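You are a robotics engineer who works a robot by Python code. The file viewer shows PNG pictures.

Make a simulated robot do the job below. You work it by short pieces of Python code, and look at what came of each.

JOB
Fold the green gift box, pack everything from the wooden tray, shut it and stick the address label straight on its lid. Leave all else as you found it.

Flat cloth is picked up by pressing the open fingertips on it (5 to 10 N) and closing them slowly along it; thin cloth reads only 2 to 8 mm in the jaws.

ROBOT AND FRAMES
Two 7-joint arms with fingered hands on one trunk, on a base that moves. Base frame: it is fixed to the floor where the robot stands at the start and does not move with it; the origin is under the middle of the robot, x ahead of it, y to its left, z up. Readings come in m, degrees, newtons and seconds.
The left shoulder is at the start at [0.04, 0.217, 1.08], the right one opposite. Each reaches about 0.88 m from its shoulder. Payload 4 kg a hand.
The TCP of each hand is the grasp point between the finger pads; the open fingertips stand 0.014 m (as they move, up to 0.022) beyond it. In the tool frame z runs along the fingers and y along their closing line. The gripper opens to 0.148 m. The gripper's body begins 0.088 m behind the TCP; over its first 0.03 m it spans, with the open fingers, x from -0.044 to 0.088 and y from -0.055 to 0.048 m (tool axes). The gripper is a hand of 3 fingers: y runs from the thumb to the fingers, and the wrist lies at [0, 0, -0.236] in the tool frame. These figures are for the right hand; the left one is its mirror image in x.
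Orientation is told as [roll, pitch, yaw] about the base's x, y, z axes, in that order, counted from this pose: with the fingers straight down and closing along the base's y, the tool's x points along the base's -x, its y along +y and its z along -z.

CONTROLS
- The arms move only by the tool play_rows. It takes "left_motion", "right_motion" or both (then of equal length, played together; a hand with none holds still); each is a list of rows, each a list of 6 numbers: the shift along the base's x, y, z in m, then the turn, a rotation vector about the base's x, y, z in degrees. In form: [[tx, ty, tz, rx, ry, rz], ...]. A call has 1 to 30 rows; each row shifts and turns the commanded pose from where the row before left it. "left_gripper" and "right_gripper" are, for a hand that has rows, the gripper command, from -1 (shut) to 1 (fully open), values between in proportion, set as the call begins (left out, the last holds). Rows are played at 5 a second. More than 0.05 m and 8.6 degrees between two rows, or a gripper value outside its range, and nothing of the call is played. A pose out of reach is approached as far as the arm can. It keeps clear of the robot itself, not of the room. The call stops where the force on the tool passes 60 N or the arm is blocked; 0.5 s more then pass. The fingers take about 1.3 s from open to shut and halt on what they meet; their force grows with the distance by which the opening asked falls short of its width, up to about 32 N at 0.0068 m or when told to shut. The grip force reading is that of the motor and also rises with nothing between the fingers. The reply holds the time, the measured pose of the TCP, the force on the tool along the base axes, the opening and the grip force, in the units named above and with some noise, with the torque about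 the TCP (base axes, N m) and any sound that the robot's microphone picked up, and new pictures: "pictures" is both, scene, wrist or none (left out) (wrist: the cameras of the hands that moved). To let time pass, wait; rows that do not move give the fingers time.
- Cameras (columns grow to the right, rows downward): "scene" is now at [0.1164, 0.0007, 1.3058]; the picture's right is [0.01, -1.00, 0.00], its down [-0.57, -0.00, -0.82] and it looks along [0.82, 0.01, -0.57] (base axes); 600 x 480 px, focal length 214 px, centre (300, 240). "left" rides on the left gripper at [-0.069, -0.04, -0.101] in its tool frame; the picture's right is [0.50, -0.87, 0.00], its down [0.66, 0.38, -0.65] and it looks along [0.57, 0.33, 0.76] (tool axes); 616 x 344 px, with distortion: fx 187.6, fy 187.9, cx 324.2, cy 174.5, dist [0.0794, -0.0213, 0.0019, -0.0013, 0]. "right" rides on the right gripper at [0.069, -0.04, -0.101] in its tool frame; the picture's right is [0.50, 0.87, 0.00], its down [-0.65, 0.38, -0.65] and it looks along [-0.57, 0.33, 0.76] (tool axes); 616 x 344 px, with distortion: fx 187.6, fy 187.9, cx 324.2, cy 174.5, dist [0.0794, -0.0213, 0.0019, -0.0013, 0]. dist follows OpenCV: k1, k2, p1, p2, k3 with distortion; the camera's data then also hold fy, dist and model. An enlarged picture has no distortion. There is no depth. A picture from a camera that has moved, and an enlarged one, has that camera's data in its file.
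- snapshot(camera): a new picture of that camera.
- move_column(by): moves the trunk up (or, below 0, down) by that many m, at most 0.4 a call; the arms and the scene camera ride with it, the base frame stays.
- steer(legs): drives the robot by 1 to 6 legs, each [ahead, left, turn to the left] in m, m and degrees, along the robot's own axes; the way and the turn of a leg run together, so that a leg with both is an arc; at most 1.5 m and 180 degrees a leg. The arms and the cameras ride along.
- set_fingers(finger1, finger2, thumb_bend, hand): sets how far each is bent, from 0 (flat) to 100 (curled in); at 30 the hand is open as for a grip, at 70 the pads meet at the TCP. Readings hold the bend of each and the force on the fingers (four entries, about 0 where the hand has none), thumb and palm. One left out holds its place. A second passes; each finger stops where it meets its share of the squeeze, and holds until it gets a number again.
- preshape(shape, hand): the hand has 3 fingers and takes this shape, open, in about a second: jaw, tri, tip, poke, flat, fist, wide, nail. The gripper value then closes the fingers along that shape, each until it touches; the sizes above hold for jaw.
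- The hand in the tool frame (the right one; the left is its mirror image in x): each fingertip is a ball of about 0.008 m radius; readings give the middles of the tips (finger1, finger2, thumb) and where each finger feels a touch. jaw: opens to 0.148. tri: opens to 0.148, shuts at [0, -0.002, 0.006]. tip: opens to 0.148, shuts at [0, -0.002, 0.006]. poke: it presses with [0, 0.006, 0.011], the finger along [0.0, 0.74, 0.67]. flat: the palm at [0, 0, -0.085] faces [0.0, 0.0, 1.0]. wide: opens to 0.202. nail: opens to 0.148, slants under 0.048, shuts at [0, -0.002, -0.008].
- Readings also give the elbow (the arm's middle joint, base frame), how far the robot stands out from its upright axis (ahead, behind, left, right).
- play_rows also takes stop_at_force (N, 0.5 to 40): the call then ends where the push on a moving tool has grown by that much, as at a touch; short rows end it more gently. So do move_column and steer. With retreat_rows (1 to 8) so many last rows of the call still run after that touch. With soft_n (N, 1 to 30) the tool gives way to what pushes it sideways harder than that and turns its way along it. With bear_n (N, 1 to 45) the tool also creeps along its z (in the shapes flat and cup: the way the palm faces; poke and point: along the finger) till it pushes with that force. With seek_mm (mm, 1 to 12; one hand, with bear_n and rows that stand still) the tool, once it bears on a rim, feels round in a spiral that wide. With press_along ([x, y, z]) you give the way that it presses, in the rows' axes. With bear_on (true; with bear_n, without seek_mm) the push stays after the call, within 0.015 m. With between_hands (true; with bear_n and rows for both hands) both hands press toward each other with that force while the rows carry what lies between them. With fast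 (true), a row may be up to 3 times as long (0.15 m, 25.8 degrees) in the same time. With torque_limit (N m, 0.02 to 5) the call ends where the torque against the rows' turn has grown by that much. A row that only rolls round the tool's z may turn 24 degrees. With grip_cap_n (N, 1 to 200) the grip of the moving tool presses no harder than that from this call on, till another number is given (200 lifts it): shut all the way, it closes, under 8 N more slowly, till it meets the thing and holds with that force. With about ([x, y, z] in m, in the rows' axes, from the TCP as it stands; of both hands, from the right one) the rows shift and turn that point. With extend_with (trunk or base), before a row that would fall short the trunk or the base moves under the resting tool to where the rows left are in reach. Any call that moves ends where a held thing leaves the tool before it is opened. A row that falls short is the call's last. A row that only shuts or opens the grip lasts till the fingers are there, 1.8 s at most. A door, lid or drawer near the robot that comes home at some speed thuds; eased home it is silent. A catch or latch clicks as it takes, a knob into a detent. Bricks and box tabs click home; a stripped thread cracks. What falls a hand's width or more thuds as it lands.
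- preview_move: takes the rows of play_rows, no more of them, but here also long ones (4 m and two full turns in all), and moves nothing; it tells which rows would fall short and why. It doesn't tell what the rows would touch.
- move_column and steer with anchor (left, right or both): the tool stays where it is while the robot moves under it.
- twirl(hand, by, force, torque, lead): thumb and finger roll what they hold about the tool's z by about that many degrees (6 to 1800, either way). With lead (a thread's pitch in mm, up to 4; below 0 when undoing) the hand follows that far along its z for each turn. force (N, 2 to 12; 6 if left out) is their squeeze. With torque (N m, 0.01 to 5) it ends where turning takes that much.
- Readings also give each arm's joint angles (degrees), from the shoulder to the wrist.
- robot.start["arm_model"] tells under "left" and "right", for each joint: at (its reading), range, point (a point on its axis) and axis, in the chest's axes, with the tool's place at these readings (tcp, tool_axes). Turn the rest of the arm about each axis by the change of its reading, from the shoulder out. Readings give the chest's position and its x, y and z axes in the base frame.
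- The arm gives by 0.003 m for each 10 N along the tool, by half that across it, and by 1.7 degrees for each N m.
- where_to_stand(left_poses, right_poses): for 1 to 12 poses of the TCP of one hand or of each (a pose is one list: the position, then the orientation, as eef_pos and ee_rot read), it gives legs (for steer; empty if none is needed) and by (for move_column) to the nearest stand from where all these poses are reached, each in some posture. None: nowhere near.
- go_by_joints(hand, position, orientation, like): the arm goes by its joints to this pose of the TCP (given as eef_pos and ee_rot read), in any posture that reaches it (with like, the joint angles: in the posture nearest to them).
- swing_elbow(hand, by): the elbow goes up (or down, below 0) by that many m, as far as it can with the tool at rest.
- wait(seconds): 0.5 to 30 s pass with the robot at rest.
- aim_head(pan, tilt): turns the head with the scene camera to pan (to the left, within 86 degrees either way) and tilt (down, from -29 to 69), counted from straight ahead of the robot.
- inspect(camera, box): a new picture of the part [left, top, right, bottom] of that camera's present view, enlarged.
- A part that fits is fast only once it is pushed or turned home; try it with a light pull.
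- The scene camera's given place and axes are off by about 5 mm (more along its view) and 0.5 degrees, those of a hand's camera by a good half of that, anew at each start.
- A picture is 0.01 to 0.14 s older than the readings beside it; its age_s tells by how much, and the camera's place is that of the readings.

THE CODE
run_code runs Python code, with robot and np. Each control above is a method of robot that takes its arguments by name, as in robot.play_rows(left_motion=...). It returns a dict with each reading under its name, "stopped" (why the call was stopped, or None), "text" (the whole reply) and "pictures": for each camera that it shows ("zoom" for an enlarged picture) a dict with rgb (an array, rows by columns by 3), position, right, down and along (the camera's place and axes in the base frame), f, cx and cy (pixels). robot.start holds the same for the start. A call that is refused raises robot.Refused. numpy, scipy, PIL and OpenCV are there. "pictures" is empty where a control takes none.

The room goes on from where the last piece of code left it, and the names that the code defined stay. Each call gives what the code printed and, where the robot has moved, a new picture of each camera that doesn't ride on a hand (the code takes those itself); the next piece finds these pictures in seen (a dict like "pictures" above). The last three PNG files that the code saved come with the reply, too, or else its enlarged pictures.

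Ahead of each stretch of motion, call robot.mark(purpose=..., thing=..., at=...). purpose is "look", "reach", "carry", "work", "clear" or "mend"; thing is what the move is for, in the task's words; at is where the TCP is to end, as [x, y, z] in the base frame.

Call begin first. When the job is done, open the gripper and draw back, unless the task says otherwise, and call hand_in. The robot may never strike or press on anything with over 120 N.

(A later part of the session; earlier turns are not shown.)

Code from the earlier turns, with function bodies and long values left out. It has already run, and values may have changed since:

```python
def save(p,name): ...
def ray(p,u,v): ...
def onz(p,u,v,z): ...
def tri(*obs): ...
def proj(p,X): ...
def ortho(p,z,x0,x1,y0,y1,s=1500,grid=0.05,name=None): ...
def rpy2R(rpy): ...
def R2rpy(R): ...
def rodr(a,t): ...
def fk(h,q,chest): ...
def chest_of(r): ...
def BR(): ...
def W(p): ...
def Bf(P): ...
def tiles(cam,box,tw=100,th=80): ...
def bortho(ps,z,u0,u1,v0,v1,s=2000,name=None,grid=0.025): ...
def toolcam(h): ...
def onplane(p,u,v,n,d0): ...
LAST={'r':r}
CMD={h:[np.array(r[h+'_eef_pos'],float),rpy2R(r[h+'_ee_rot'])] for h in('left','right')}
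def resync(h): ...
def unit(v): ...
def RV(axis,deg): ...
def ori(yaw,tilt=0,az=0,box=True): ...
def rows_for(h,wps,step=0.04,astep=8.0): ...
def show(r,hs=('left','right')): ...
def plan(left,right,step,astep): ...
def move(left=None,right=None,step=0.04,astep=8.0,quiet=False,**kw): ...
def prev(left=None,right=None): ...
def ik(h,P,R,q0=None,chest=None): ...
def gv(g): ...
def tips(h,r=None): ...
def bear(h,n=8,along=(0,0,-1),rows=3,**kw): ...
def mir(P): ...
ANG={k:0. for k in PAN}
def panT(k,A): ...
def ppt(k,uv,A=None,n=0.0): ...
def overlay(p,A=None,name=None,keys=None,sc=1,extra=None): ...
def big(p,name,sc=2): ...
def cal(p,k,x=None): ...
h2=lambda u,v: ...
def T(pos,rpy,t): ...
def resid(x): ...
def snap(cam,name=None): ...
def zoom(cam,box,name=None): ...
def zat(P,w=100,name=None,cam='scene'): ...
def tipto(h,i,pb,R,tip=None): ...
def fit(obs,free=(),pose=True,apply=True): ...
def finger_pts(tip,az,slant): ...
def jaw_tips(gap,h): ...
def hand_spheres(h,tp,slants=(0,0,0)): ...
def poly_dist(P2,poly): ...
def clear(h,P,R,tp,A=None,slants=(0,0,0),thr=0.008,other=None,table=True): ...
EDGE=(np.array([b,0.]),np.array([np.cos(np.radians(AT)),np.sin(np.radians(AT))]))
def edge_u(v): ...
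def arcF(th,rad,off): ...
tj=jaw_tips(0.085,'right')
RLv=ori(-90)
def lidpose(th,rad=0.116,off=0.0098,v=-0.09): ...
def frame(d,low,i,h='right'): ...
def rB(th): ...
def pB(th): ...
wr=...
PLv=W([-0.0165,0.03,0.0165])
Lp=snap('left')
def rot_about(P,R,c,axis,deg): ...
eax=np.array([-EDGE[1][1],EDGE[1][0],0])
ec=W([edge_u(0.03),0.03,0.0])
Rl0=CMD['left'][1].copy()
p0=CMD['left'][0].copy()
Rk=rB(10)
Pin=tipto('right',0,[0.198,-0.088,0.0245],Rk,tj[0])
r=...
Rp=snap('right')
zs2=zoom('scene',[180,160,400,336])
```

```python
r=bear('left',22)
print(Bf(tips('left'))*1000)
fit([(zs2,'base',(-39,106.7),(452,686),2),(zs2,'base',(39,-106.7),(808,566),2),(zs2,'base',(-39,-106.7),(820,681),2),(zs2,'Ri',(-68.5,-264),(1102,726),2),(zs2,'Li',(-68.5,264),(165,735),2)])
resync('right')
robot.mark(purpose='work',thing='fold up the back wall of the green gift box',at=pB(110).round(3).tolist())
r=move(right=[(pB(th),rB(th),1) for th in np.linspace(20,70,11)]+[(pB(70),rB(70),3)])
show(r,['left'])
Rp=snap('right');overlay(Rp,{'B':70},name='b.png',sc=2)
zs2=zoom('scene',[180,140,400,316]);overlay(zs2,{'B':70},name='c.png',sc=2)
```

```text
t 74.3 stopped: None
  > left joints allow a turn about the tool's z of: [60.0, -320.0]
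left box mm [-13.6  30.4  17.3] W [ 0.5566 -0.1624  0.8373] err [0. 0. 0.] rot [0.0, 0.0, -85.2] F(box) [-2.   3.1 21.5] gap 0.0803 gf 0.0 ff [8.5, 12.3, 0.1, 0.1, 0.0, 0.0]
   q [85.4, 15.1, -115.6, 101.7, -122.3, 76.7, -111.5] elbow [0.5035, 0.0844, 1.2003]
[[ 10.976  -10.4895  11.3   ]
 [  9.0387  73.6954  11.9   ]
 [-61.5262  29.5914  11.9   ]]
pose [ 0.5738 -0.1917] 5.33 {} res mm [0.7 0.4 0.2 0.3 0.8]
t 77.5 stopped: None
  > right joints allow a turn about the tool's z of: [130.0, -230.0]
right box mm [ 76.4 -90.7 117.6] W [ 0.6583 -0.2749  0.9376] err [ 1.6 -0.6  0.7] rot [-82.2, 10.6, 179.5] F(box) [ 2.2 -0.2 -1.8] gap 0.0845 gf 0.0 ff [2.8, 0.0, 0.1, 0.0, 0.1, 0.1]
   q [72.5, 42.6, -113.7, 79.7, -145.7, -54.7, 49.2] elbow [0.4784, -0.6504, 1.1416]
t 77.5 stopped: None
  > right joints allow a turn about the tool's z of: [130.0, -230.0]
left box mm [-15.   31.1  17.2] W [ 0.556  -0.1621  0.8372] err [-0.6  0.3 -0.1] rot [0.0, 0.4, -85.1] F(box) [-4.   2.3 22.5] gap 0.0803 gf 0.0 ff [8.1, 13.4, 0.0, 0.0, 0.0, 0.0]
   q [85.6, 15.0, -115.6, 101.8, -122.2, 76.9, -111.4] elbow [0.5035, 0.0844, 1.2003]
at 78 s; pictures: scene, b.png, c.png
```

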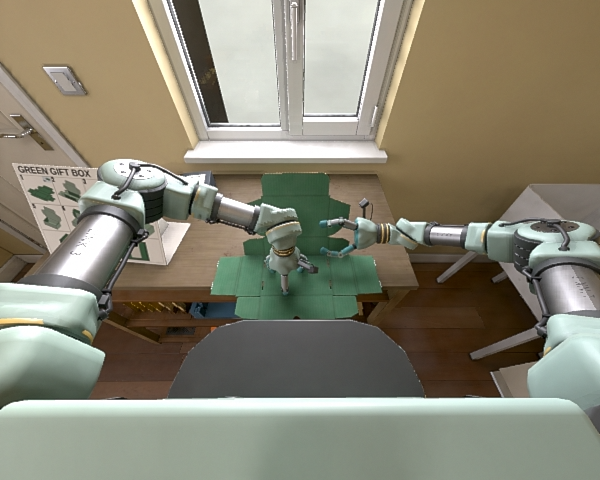

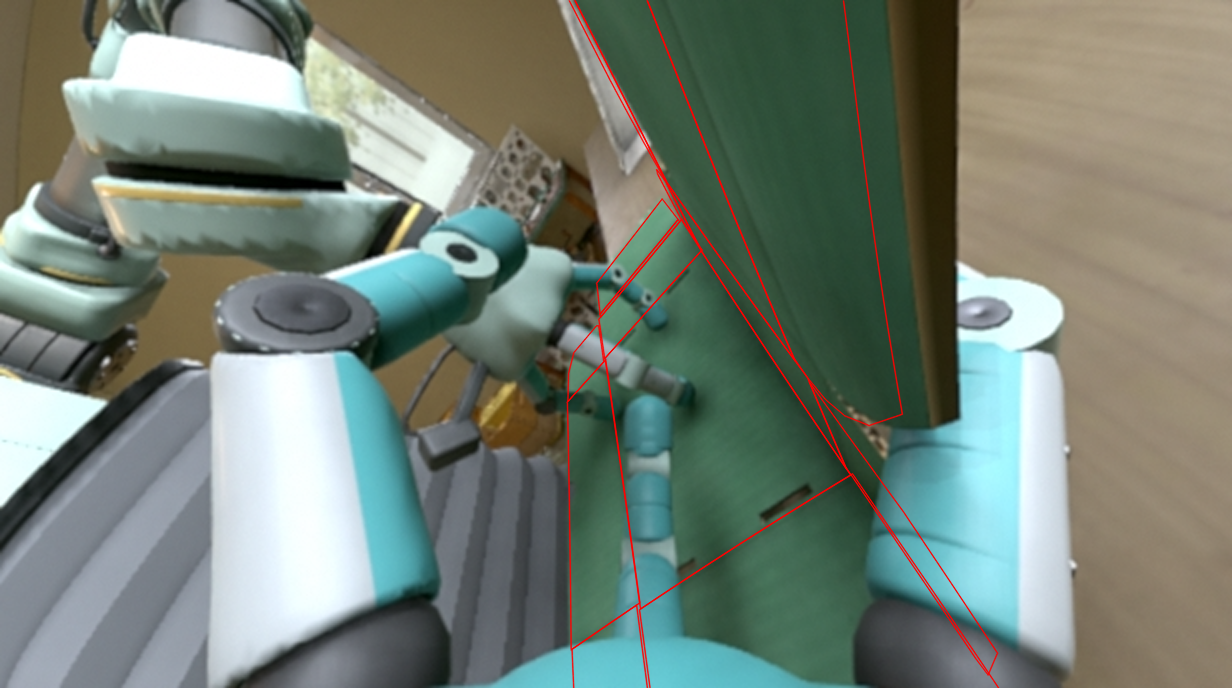

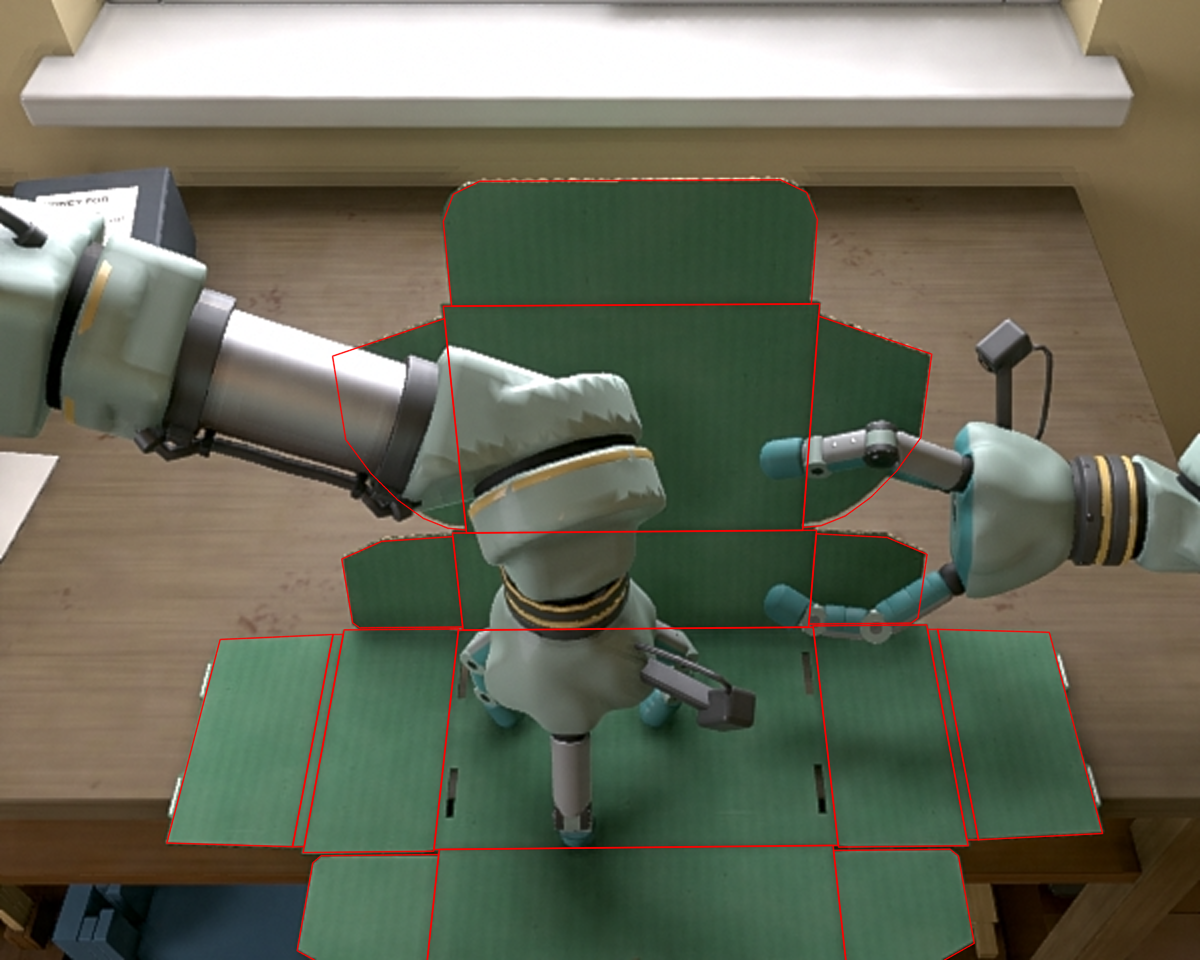

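```python
r=move(right=[(pB(th),rB(th),1) for th in np.linspace(75,100,7)]+[(pB(100),rB(100),2)])
show(r,['left'])
Rp=snap('right');overlay(Rp,{'B':100},name='a.png',sc=2)
zs2=zoom('scene',[180,140,400,316]);overlay(zs2,{'B':100},name='b.png',sc=2)
```

```text
t 79.7 stopped: None
  > right joints allow a turn about the tool's z of: [190.0, -190.0]
right box mm [ 20.1 -92.   97.3] W [ 0.6024 -0.2814  0.9173] err [ 2.7 -1.4 -0. ] rot [-77.3, 40.8, -177.6] F(box) [ 0.9 -2.1 -1. ] gap 0.0847 gf 0.0 ff [4.3, 0.0, 0.0, 0.0, 0.0, 0.1]
   q [69.1, 49.3, -114.2, 95.2, -143.7, -40.2, 1.9] elbow [0.448, -0.6826, 1.1353]
t 79.7 stopped: None
  > right joints allow a turn about the tool's z of: [190.0, -190.0]
left box mm [-14.5  30.7  17.3] W [ 0.5565 -0.1625  0.8373] err [-0.1 -0.1  0. ] rot [0.0, -0.1, -85.1] F(box) [-4.7  3.9 21.2] gap 0.0803 gf 0.1 ff [12.2, 9.5, 0.0, 0.1, 0.0, 0.1]
   q [85.3, 15.3, -115.5, 101.7, -122.3, 76.5, -111.4] elbow [0.5013, 0.0855, 1.1972]
at 80 s; pictures: scene, a.png, b.png
```

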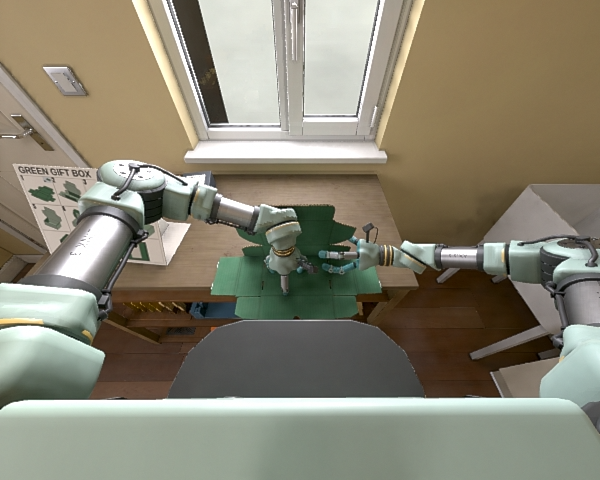

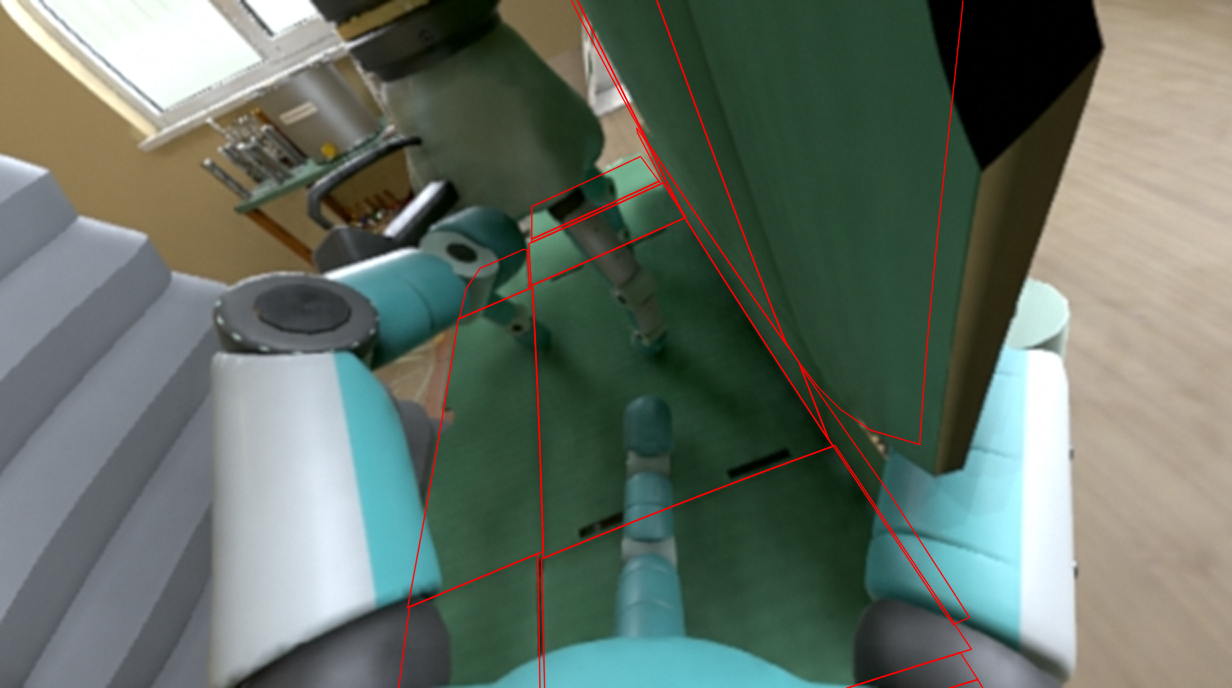

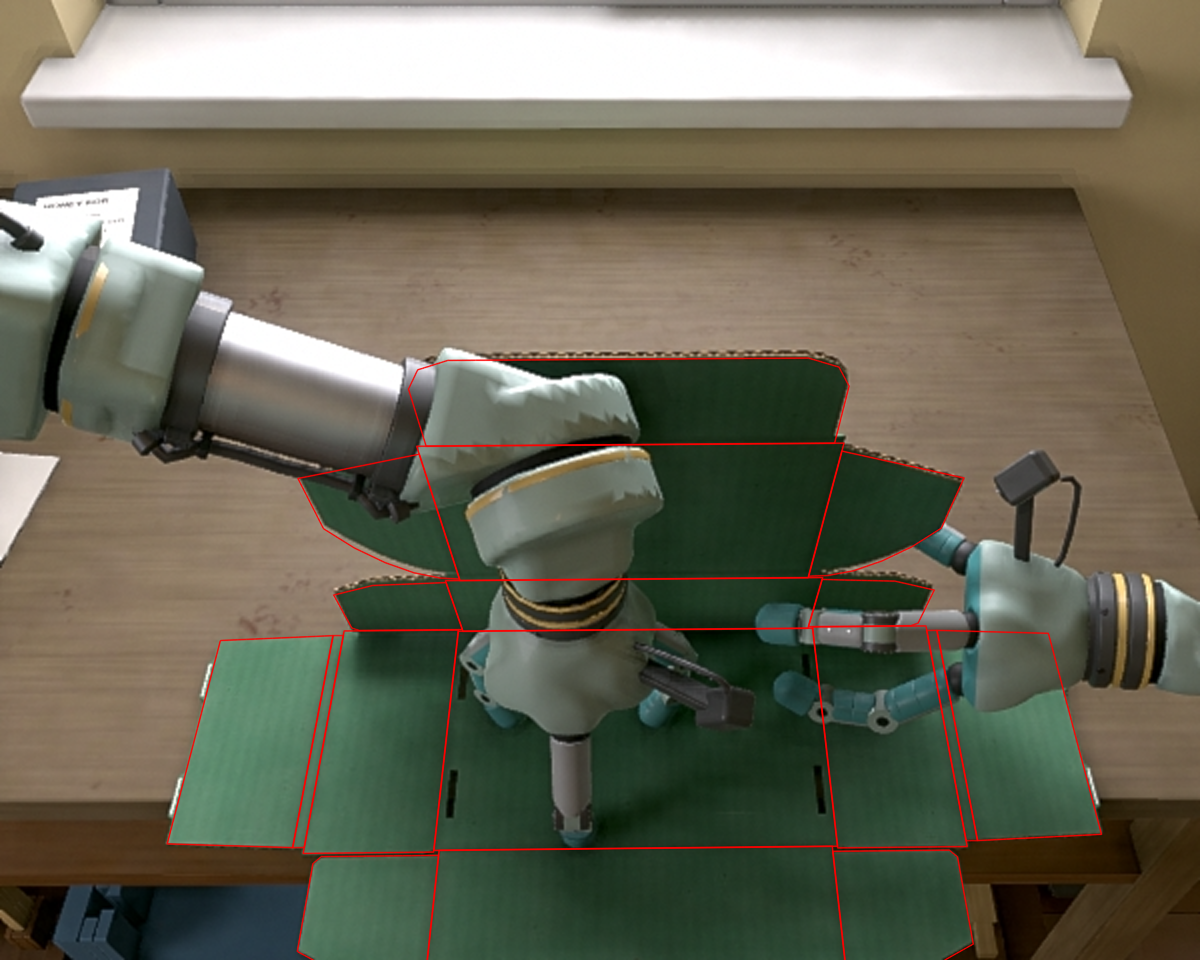

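```python
r=move(right=[(pB(th),rB(th),1) for th in np.linspace(95,78,4)]+[(pB(78),rB(78),2)])
show(r,['left'])
Rp=snap('right');overlay(Rp,{'B':85},name='a.png',sc=2)
zs2=zoom('scene',[180,140,400,316]);overlay(zs2,{'B':85},name='b.png',sc=2)
```

```text
t 81.4 stopped: None
  > right joints allow a turn about the tool's z of: [150.0, -220.0]
right box mm [ 59.9 -89.8 114.7] W [ 0.6418 -0.2755  0.9347] err [1.5 0.4 0.6] rot [-80.2, 18.8, -178.8] F(box) [ 0.5 -0.9 -0.9] gap 0.085 gf 0.1 ff [1.7, 0.1, 0.0, 0.0, 0.0, 0.0]
   q [77.2, 42.7, -122.2, 84.4, -138.5, -52.5, 33.0] elbow [0.4827, -0.6505, 1.1603]
t 81.4 stopped: None
  > right joints allow a turn about the tool's z of: [150.0, -220.0]
left box mm [-14.6  30.8  17.5] W [ 0.5564 -0.1624  0.8375] err [-0.2  0.   0.2] rot [0.0, 0.2, -85.1] F(box) [-2.6  2.9 23. ] gap 0.0802 gf 0.0 ff [8.7, 13.9, 0.0, 0.0, 0.0, 0.1]
   q [85.5, 15.0, -115.6, 101.6, -122.3, 76.7, -111.5] elbow [0.4986, 0.0867, 1.1982]
at 81 s; pictures: scene, a.png, b.png
```

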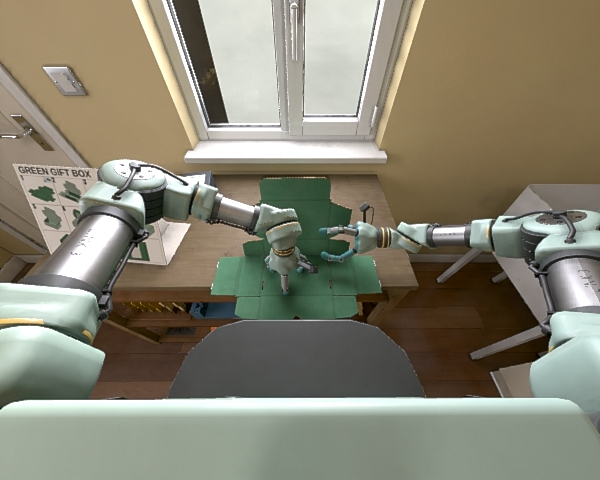

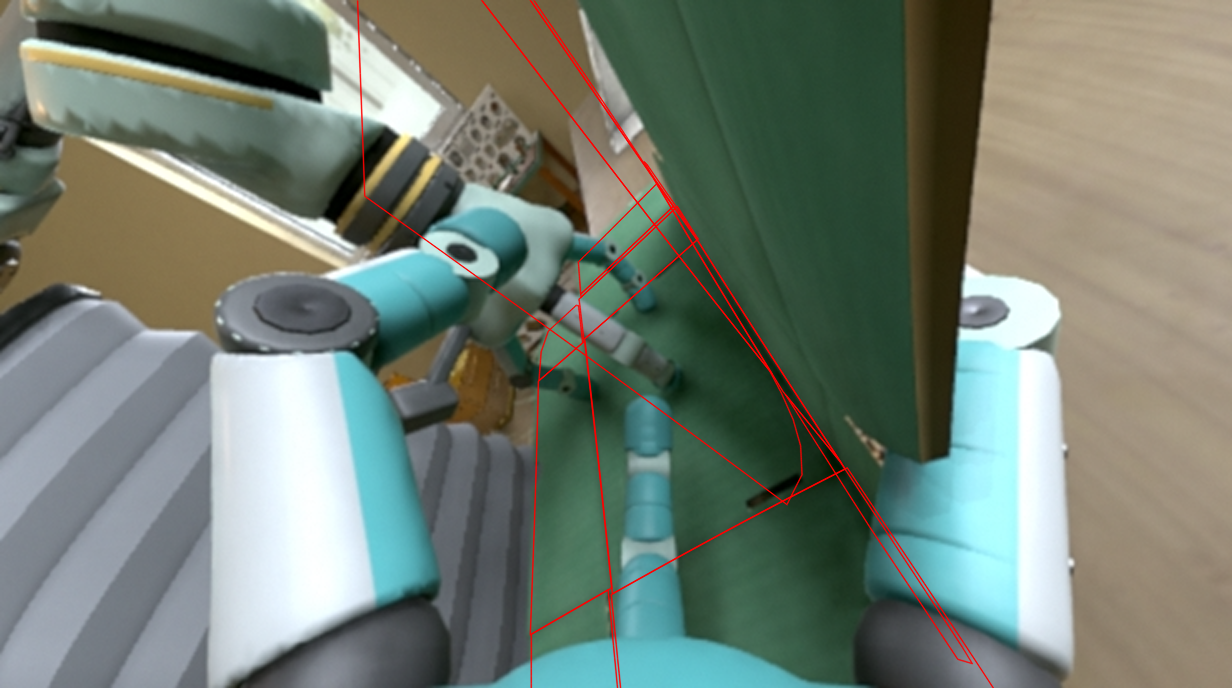

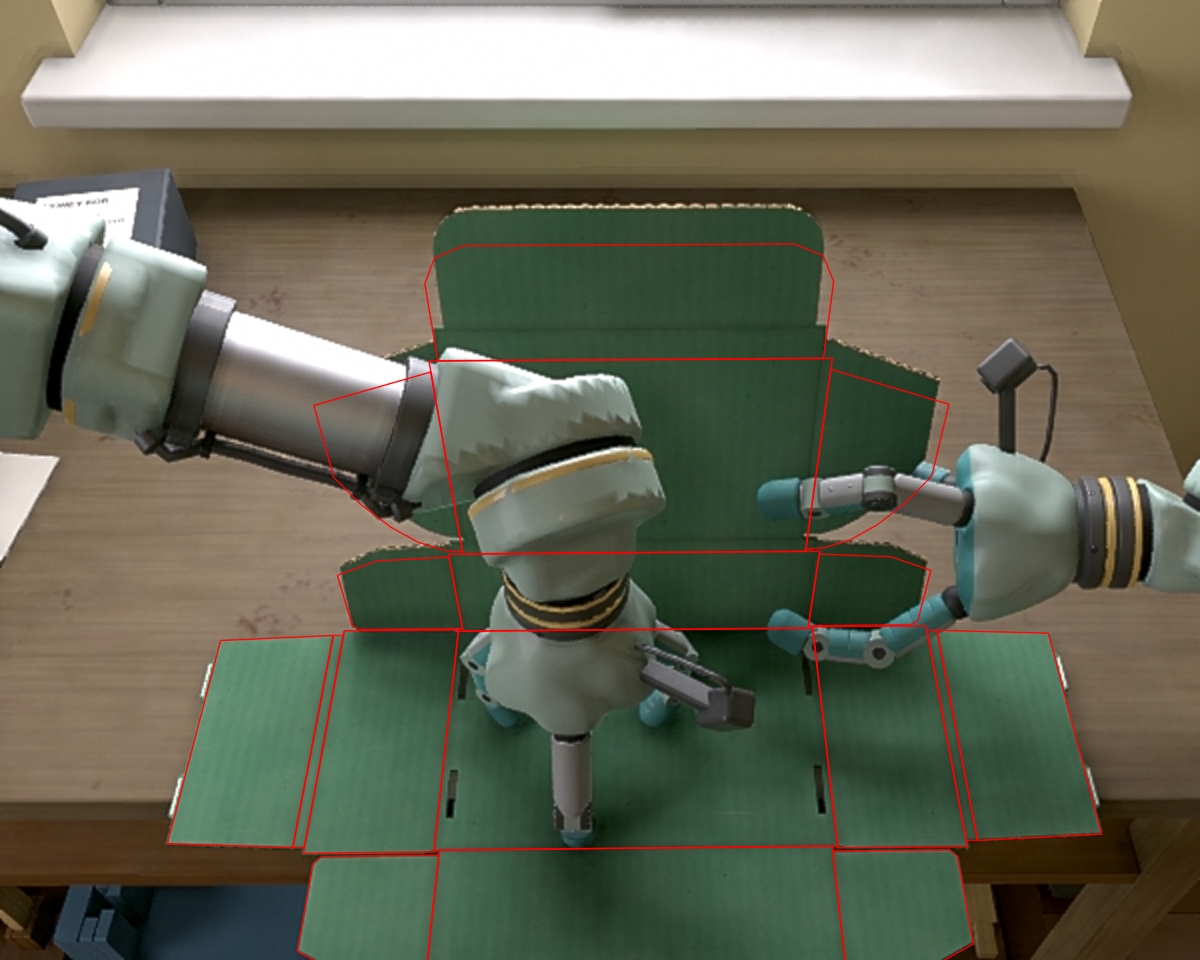

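```python
r=move(right=[(pB(th),rB(th),1) for th in np.linspace(72,54,4)]+[(pB(54),rB(54),2)])
Rp=snap('right');overlay(Rp,{'B':54},name='a.png',sc=2)
zs2=zoom('scene',[180,140,400,316]);overlay(zs2,{'B':54},name='b.png',sc=2)
```

```text
t 83.7 stopped: None
  > right joints allow a turn about the tool's z of: [110.0, -250.0]
right box mm [111.9 -88.8 114.8] W [ 0.6935 -0.2697  0.9348] err [ 2.8  1.2 -0.4] rot [-85.0, -6.0, 176.6] F(box) [ 0.8 -1.8 -0.7] gap 0.0852 gf 0.1 ff [1.0, 0.1, 0.0, 0.0, 0.0, 0.0]
   q [75.4, 35.2, -123.3, 68.0, -129.3, -66.3, 64.1] elbow [0.5043, -0.6109, 1.1461]
at 84 s; pictures: scene, a.png, b.png
```

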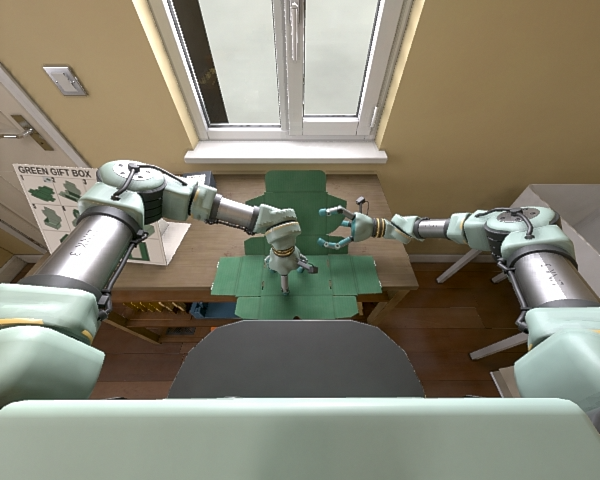

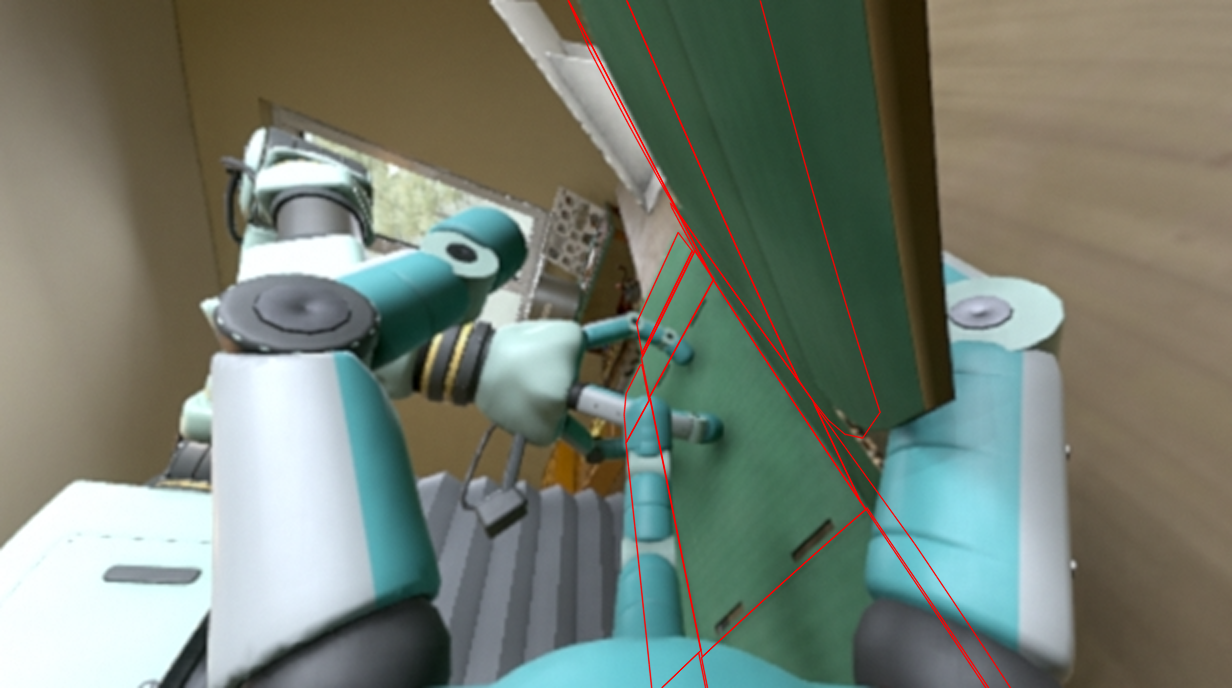

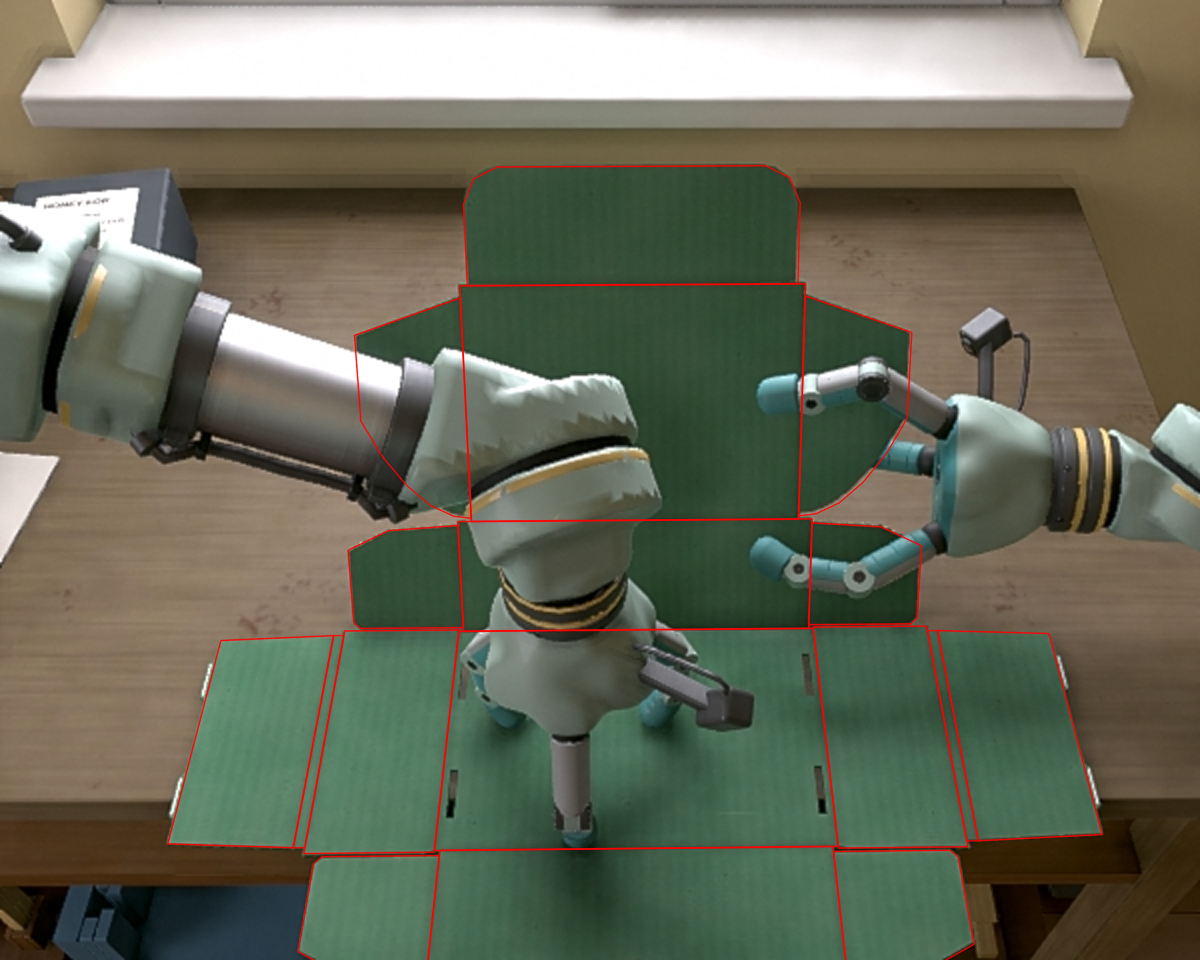

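```python
r=move(right=[(pB(th),rB(th),1) for th in np.linspace(48,27,4)]+[(pB(27),rB(27),2)])
Rp=snap('right');overlay(Rp,{'B':35},name='a.png',sc=2)
zs2=zoom('scene',[180,140,400,316]);overlay(zs2,{'B':35},name='b.png',sc=2)
```

```text
t 85.3 stopped: None
  > right joints allow a turn about the tool's z of: [80.0, -280.0]
right box mm [166.2 -88.8  87.7] W [ 0.7475 -0.2647  0.9077] err [ 2.9  0.3 -2.2] rot [-86.8, -34.2, 164.9] F(box) [-1.4 -0.1 -0.2] gap 0.0849 gf 0.0 ff [0.0, 0.0, 0.0, 0.0, 0.1, 0.0]
   q [70.1, 30.0, -121.7, 57.0, -119.0, -65.8, 88.1] elbow [0.5047, -0.5811, 1.1116]
at 85 s; pictures: scene, a.png, b.png
```

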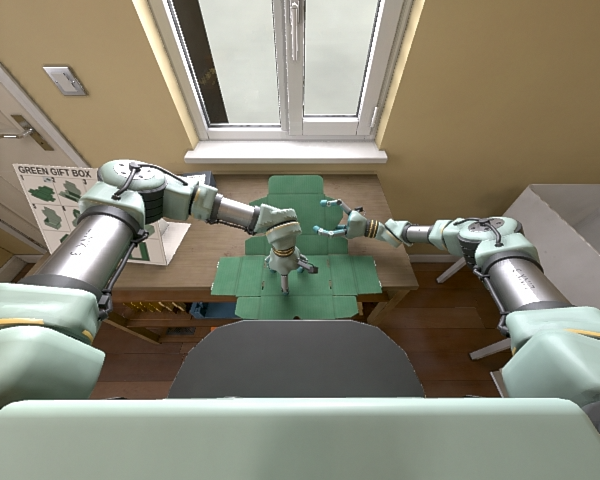

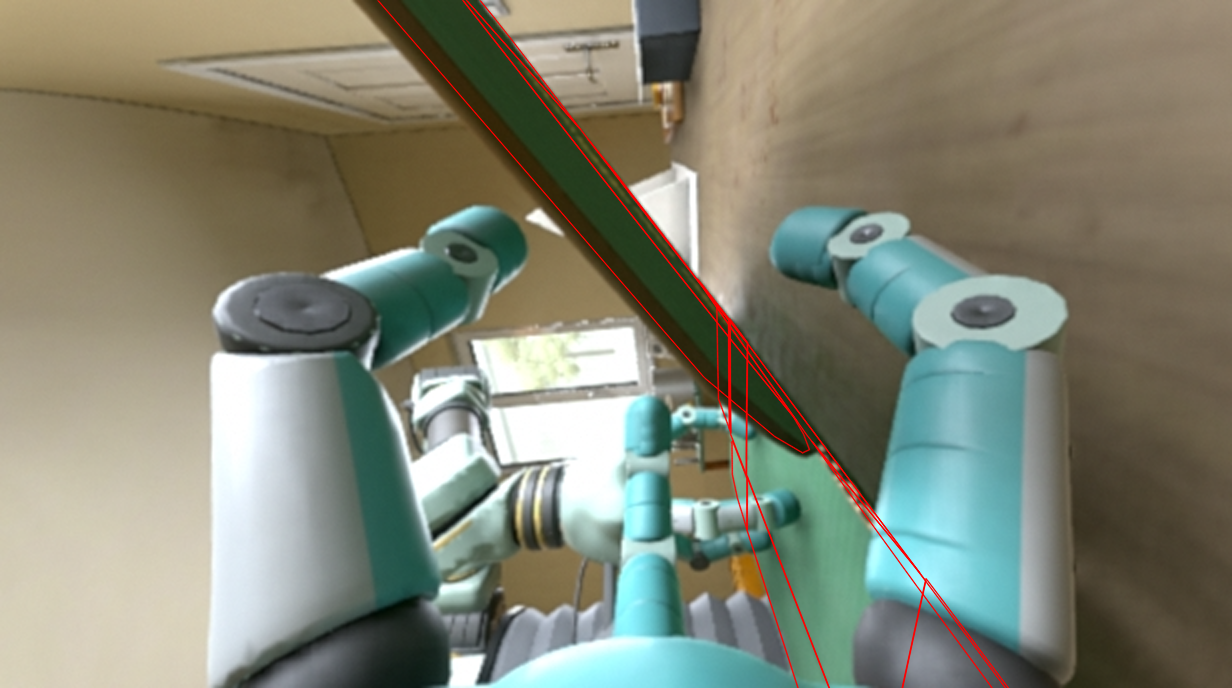

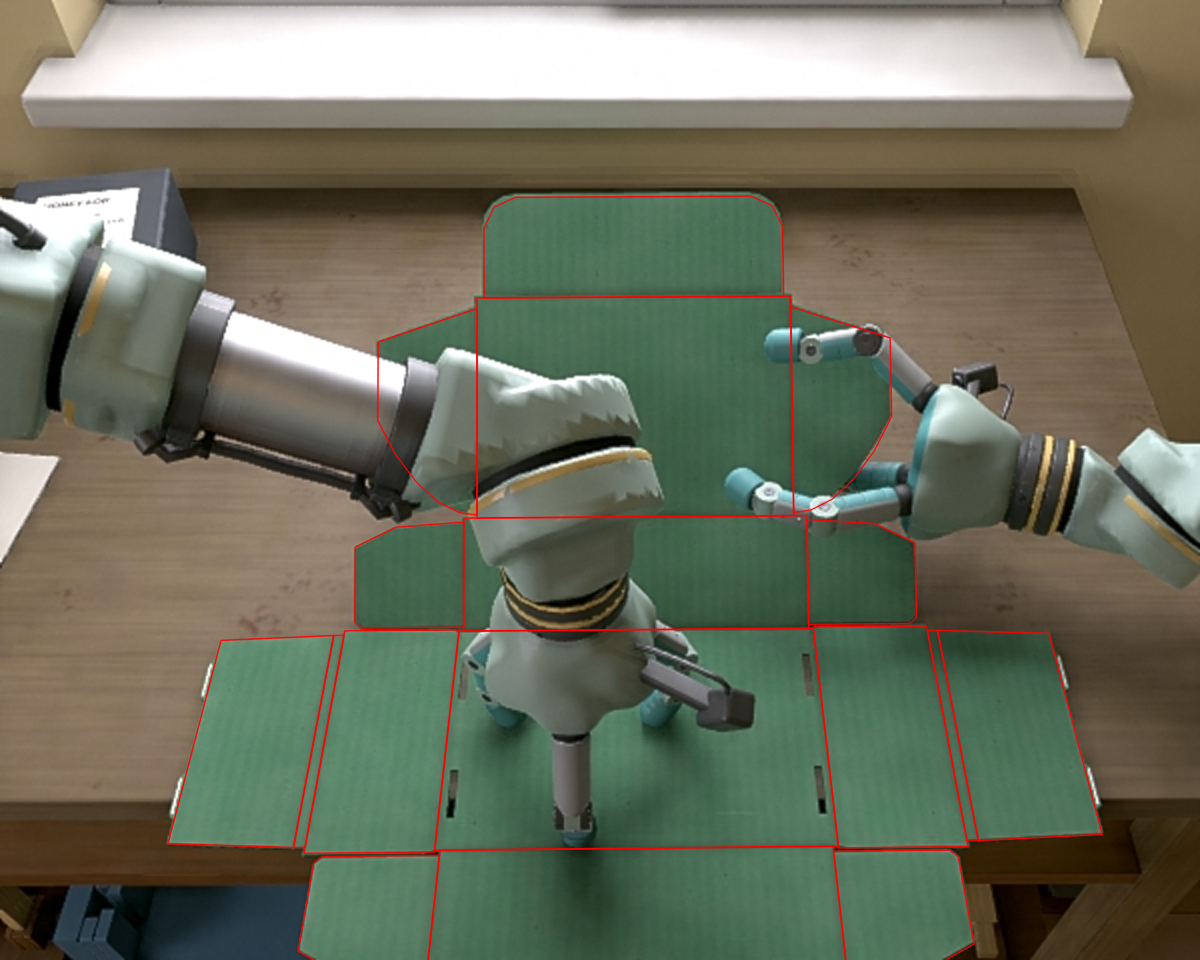

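```python
ANG['B']=36.;ANG['flR']=1.
tn=jaw_tips(0.03,'right');tl=jaw_tips(0.038,'left')
def rB2(th):
    t=np.radians(th);e=np.array([np.cos(t),0,np.sin(t)]);n=np.array([-np.sin(t),0,np.cos(t)])
    g=np.radians(np.interp(th,[27,60,90,130,165],[15,5,0,-3,-5]));dl=np.interp(th,[27,60,120,165],[0.12,0.03,-0.05,-0.15])
    return frame(np.cos(g)*np.array([0,1,0])+np.sin(g)*e-dl*n,-n,0)
def pB2(th): return tipto('right',0,lidpose(th,np.interp(th,[36,60,110],[0.125,0.14,0.195]),0.0105,v=-0.09),rB2(th),tn[0])
RLs=ori(-140);PLs=W([0.005,0.237,0.017])
print(Bf(PLs+tl@RLs.T)*1000)
for th in(36,50,70,90,110,130,140,150,155,160,165):
    print(th,clear('right',pB2(th),rB2(th),tn,{'B':th},thr=0.004),{k:v for k,v in clear('left',PLs,RLs,tl,{'B':th},thr=0.012).items() if not k.endswith(('Li','table','Ls'))})
prev(left=[(CMD['left'][0]+[0,0,0.03],None),(PLs+[0,0,0.02],RLs),(PLs,RLs)])
prev(right=[(pB2(th),rB2(th)) for th in range(36,162,12)])
```

```text
[[ -4.234  211.6287  11.    ]
 [ 31.5893 241.6881  11.    ]
 [-12.3553 257.6832  11.    ]]
36 {'f12-lid': 2, 'f13-lid': -1, 'f1tip-lid': 1, 'f12-flR': -2, 'f13-flR': -1} {}
50 {'f12-lid': 3, 'f13-lid': 0, 'f1tip-lid': 0, 'f12-flR': -1, 'f13-flR': 0} {}
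70 {'f12-lid': 4, 'f13-lid': 0, 'f1tip-lid': 0, 'f12-flR': -1, 'f13-flR': 0} {}
90 {'f12-lid': 4, 'f13-lid': 0, 'f1tip-lid': 0, 'f12-flR': -1, 'f13-flR': 0} {}
110 {'f12-lid': 4, 'f13-lid': 0, 'f1tip-lid': -1, 'f12-flR': 0, 'f13-flR': 0} {}
130 {'f13-lid': 0, 'f1tip-lid': -1, 'f12-flR': 0, 'f13-flR': 0} {}
140 {'f13-lid': 0, 'f1tip-lid': -1, 'f12-flR': 0, 'f13-flR': 0} {}
150 {'f13-lid': 0, 'f1tip-lid': -1, 'f12-flR': 1, 'f13-flR': 1} {}
155 {'f13-lid': 0, 'f1tip-lid': -1, 'f12-flR': 1, 'f13-flR': 1} {}
160 {'f13-lid': 0, 'f1tip-lid': -1, 'f12-flR': 1, 'f13-flR': 1} {}
165 {'f13-lid': 0, 'f1tip-lid': -1, 'f21-eFR': 3, 'f12-flR': 1, 'f13-flR': 1} {}
every row is in reach
left fingertips at the last pose, as now bent (base frame): [[0.542, -0.002, 0.821], [0.601, 0.056, 0.821], [0.521, 0.078, 0.823]]
every row is in reach
right fingertips at the last pose, as now bent (base frame): [[0.496, -0.286, 0.934], [0.506, -0.298, 0.847], [0.425, -0.299, 0.883]]
at 85 s; pictures: scene
```

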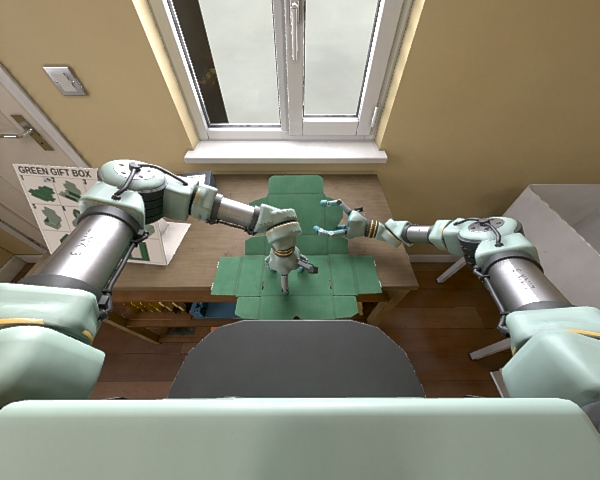

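```python
def place_hold(h,P,R,force=20,lift=0.03,via=None,other=None,**kw):
    """lift, go over P, touch down and keep bearing"""
    p=CMD[h][0];w=[(p+[0,0,lift],None,2)] if lift else []
    w+=(via or [])+[(P+[0,0,0.028],R),(P+[0,0,0.012],R,2)]
    r=move(**{h:w},**(other or {}),quiet=True,**kw)
    if r['stopped']: show(r);raise RuntimeError('stopped')
    resync(h)
    r=move(**{h:[(P+[0,0,-0.006],R,4)]},stop_at_force=3,quiet=True)
    r=bear(h,force);print(Bf(tips(h))*1000);return r
robot.mark(purpose='reach',thing='left side wall of the green gift box, to hold it down',at=PLs.round(3).tolist())
resync('right')
r=place_hold('left',PLs,RLs,20,other=dict(right=[(pB2(35),rB2(35),10)]),left_gripper=gv(0.038),right_gripper=gv(0.03))
show(r,['right'])
robot.mark(purpose='work',thing='crease the back wall of the green gift box',at=pB2(155).round(3).tolist())
r=move(right=[(pB2(th),rB2(th),1) for th in np.linspace(40,120,17)]+[(pB2(120),rB2(120),2)])
show(r,['left'])
zs2=zoom('scene',[180,150,400,326]);overlay(zs2,{'B':120},name='b.png',sc=2)
Rp=snap('right');overlay(Rp,{'B':120},name='a.png',sc=2)
```

```text
t 91.5 stopped: None
  > left joints allow a turn about the tool's z of: [0.0, -360.0]
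left box mm [  2.7 235.   17.4] W [0.5546 0.0425 0.8374] err [0. 0. 0.] rot [-0.4, 0.1, -134.6] F(box) [-2.3  0.4 20.7] gap 0.0393 gf 0.1 ff [6.7, 4.8, 0.0, 0.0, 9.1, 0.0]
   q [102.5, 32.8, -145.2, 106.7, -105.9, 47.9, -171.7] elbow [0.4524, 0.1939, 1.2868]
[[ -6.73   210.2743  11.6698]
 [ 28.3977 239.8181  11.8499]
 [-15.5269 255.5331  11.9902]]
t 91.5 stopped: None
  > left joints allow a turn about the tool's z of: [0.0, -360.0]
right box mm [167.7 -95.1  85.7] W [ 0.7496 -0.2708  0.9057] err [-0.5 -1.5  2.8] rot [-92.2, -26.7, 172.2] F(box) [-0.2  0.9  0.8] gap 0.0289 gf 0.1 ff [0.0, 0.0, 0.1, 0.0, 0.0, 0.1]
   q [64.4, 24.4, -117.8, 39.3, -118.8, -83.9, 94.4] elbow [0.5029, -0.5463, 1.0798]
t 96.8 stopped: None
  > right joints allow a turn about the tool's z of: [190.0, -180.0]
right box mm [-33.9 -99.  166.5] W [ 0.5492 -0.2934  0.9865] err [ 0.4 -1.8  2.5] rot [-84.7, 58.9, -169.6] F(box) [ 0.3 -0.1  1.2] gap 0.0289 gf 0.1 ff [0.7, 0.0, 0.0, 0.0, 0.0, 0.0]
   q [74.1, 54.2, -115.0, 101.5, -149.8, -53.1, -2.9] elbow [0.4357, -0.7065, 1.1695]
t 96.8 stopped: None
  > right joints allow a turn about the tool's z of: [190.0, -180.0]
left box mm [  3.1 235.4  16.9] W [0.555  0.043  0.8369] err [ 0.4  0.5 -0.5] rot [0.0, 0.1, -134.6] F(box) [-4.2  1.8 20.2] gap 0.0403 gf 1.0 ff [10.8, 8.0, 0.1, 0.0, 1.2, 0.0]
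   q [102.4, 33.0, -145.1, 106.8, -106.0, 47.6, -171.7] elbow [0.448, 0.1949, 1.2849]
at 97 s; pictures: scene, b.png, a.png
```

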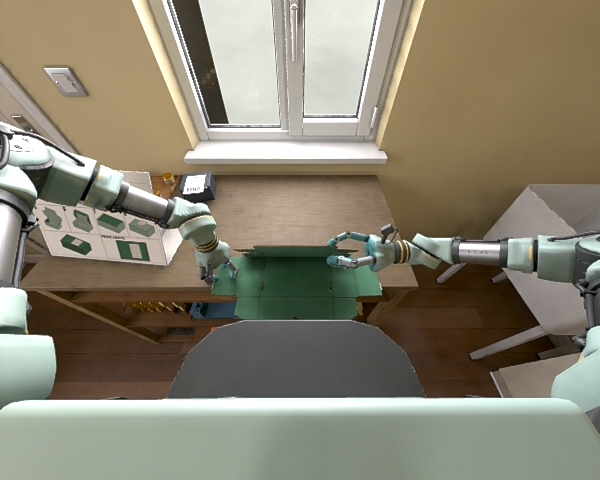

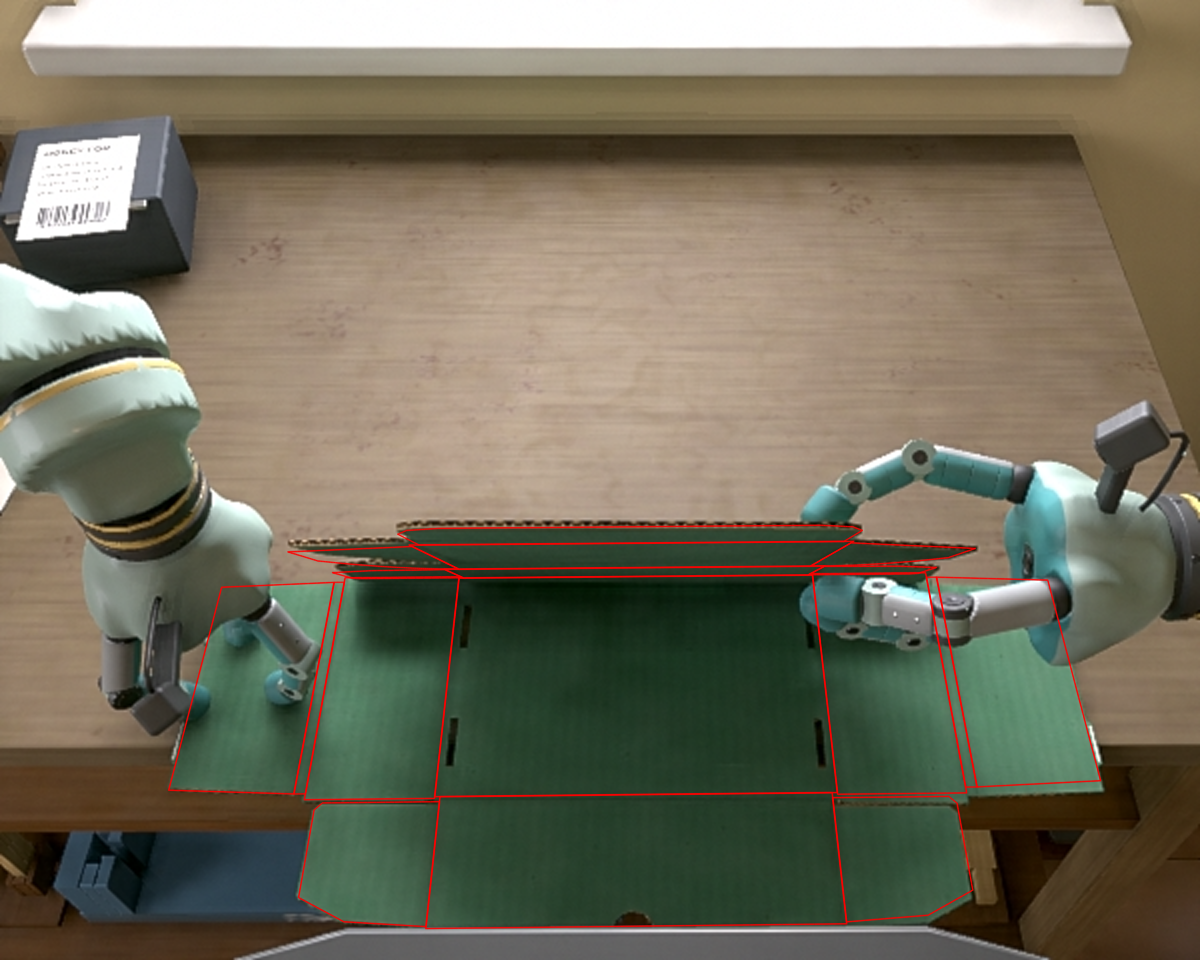

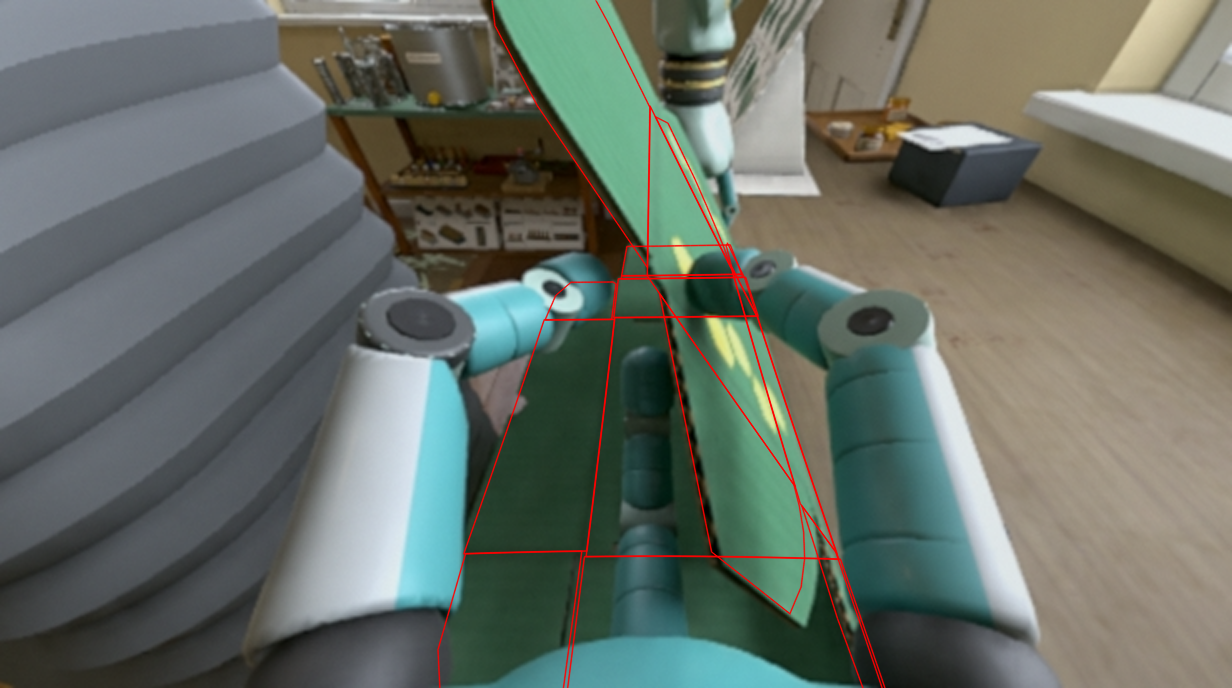

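```python
def pB3(th): return pB2(th)+BR()@[0,0.003,-0.002]
r=move(right=[(pB3(th),rB2(th),1) for th in np.linspace(125,162,9)]+[(pB3(162),rB2(162),2)])
show(r,['left'])
for i in range(3):
    r=robot.wait(seconds=2 if i==0 else 4);LAST['r']=r;print(r['time_s'],r['right_finger forces'],np.array(r['right_wrist_force'])@BR(),r['left_finger forces'])
zs2=zoom('scene',[180,180,400,356]);overlay(zs2,{'B':162},name='b.png',sc=2)
Rp=snap('right');overlay(Rp,{'B':162},name='a.png',sc=2)
```

```text
t 99.6 stopped: None
  > right joints allow a turn about the tool's z of: [260.0, -110.0]
right box mm [-115.9  -97.8   49.6] W [ 0.4675 -0.2999  0.8696] err [-0.  -1.7  1. ] rot [51.6, 76.2, -34.3] F(box) [ 0.8 -0.1  2. ] gap 0.0288 gf 0.2 ff [1.9, 0.0, 0.1, 0.1, 0.0, 0.1]
   q [59.8, 54.3, -118.5, 104.0, -148.3, -43.5, -68.0] elbow [0.4108, -0.7097, 1.1094]
t 99.6 stopped: None
  > right joints allow a turn about the tool's z of: [260.0, -110.0]
left box mm [  3.9 233.4  18.8] W [0.556  0.041  0.8388] err [ 1.4 -1.5  1.4] rot [-0.1, 0.2, -134.5] F(box) [-0.  -0.4 19. ] gap 0.0381 gf 0.1 ff [7.5, 4.5, 0.0, 0.0, 7.6, 0.1]
   q [102.7, 32.8, -145.0, 106.8, -105.8, 47.9, -171.8] elbow [0.4476, 0.1925, 1.2872]
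101.6 [1.3, 0.0, 0.0, 0.1, 0.0, 0.1] [ 0.7501 -0.5722  1.2   ] [9.8, 7.7, 0.0, 0.0, 0.5, 0.0]
105.6 [1.5, 0.1, 0.0, 0.0, 0.1, 0.0] [-0.5509  0.5536  1.5   ] [10.0, 7.5, 0.1, 0.1, 1.6, 0.0]
109.6 [1.3, 0.0, 0.1, 0.0, 0.0, 0.0] [ 0.0717 -0.308   1.7   ] [10.4, 4.9, 0.0, 0.0, 3.8, 0.0]
at 110 s; pictures: scene, b.png, a.png
```

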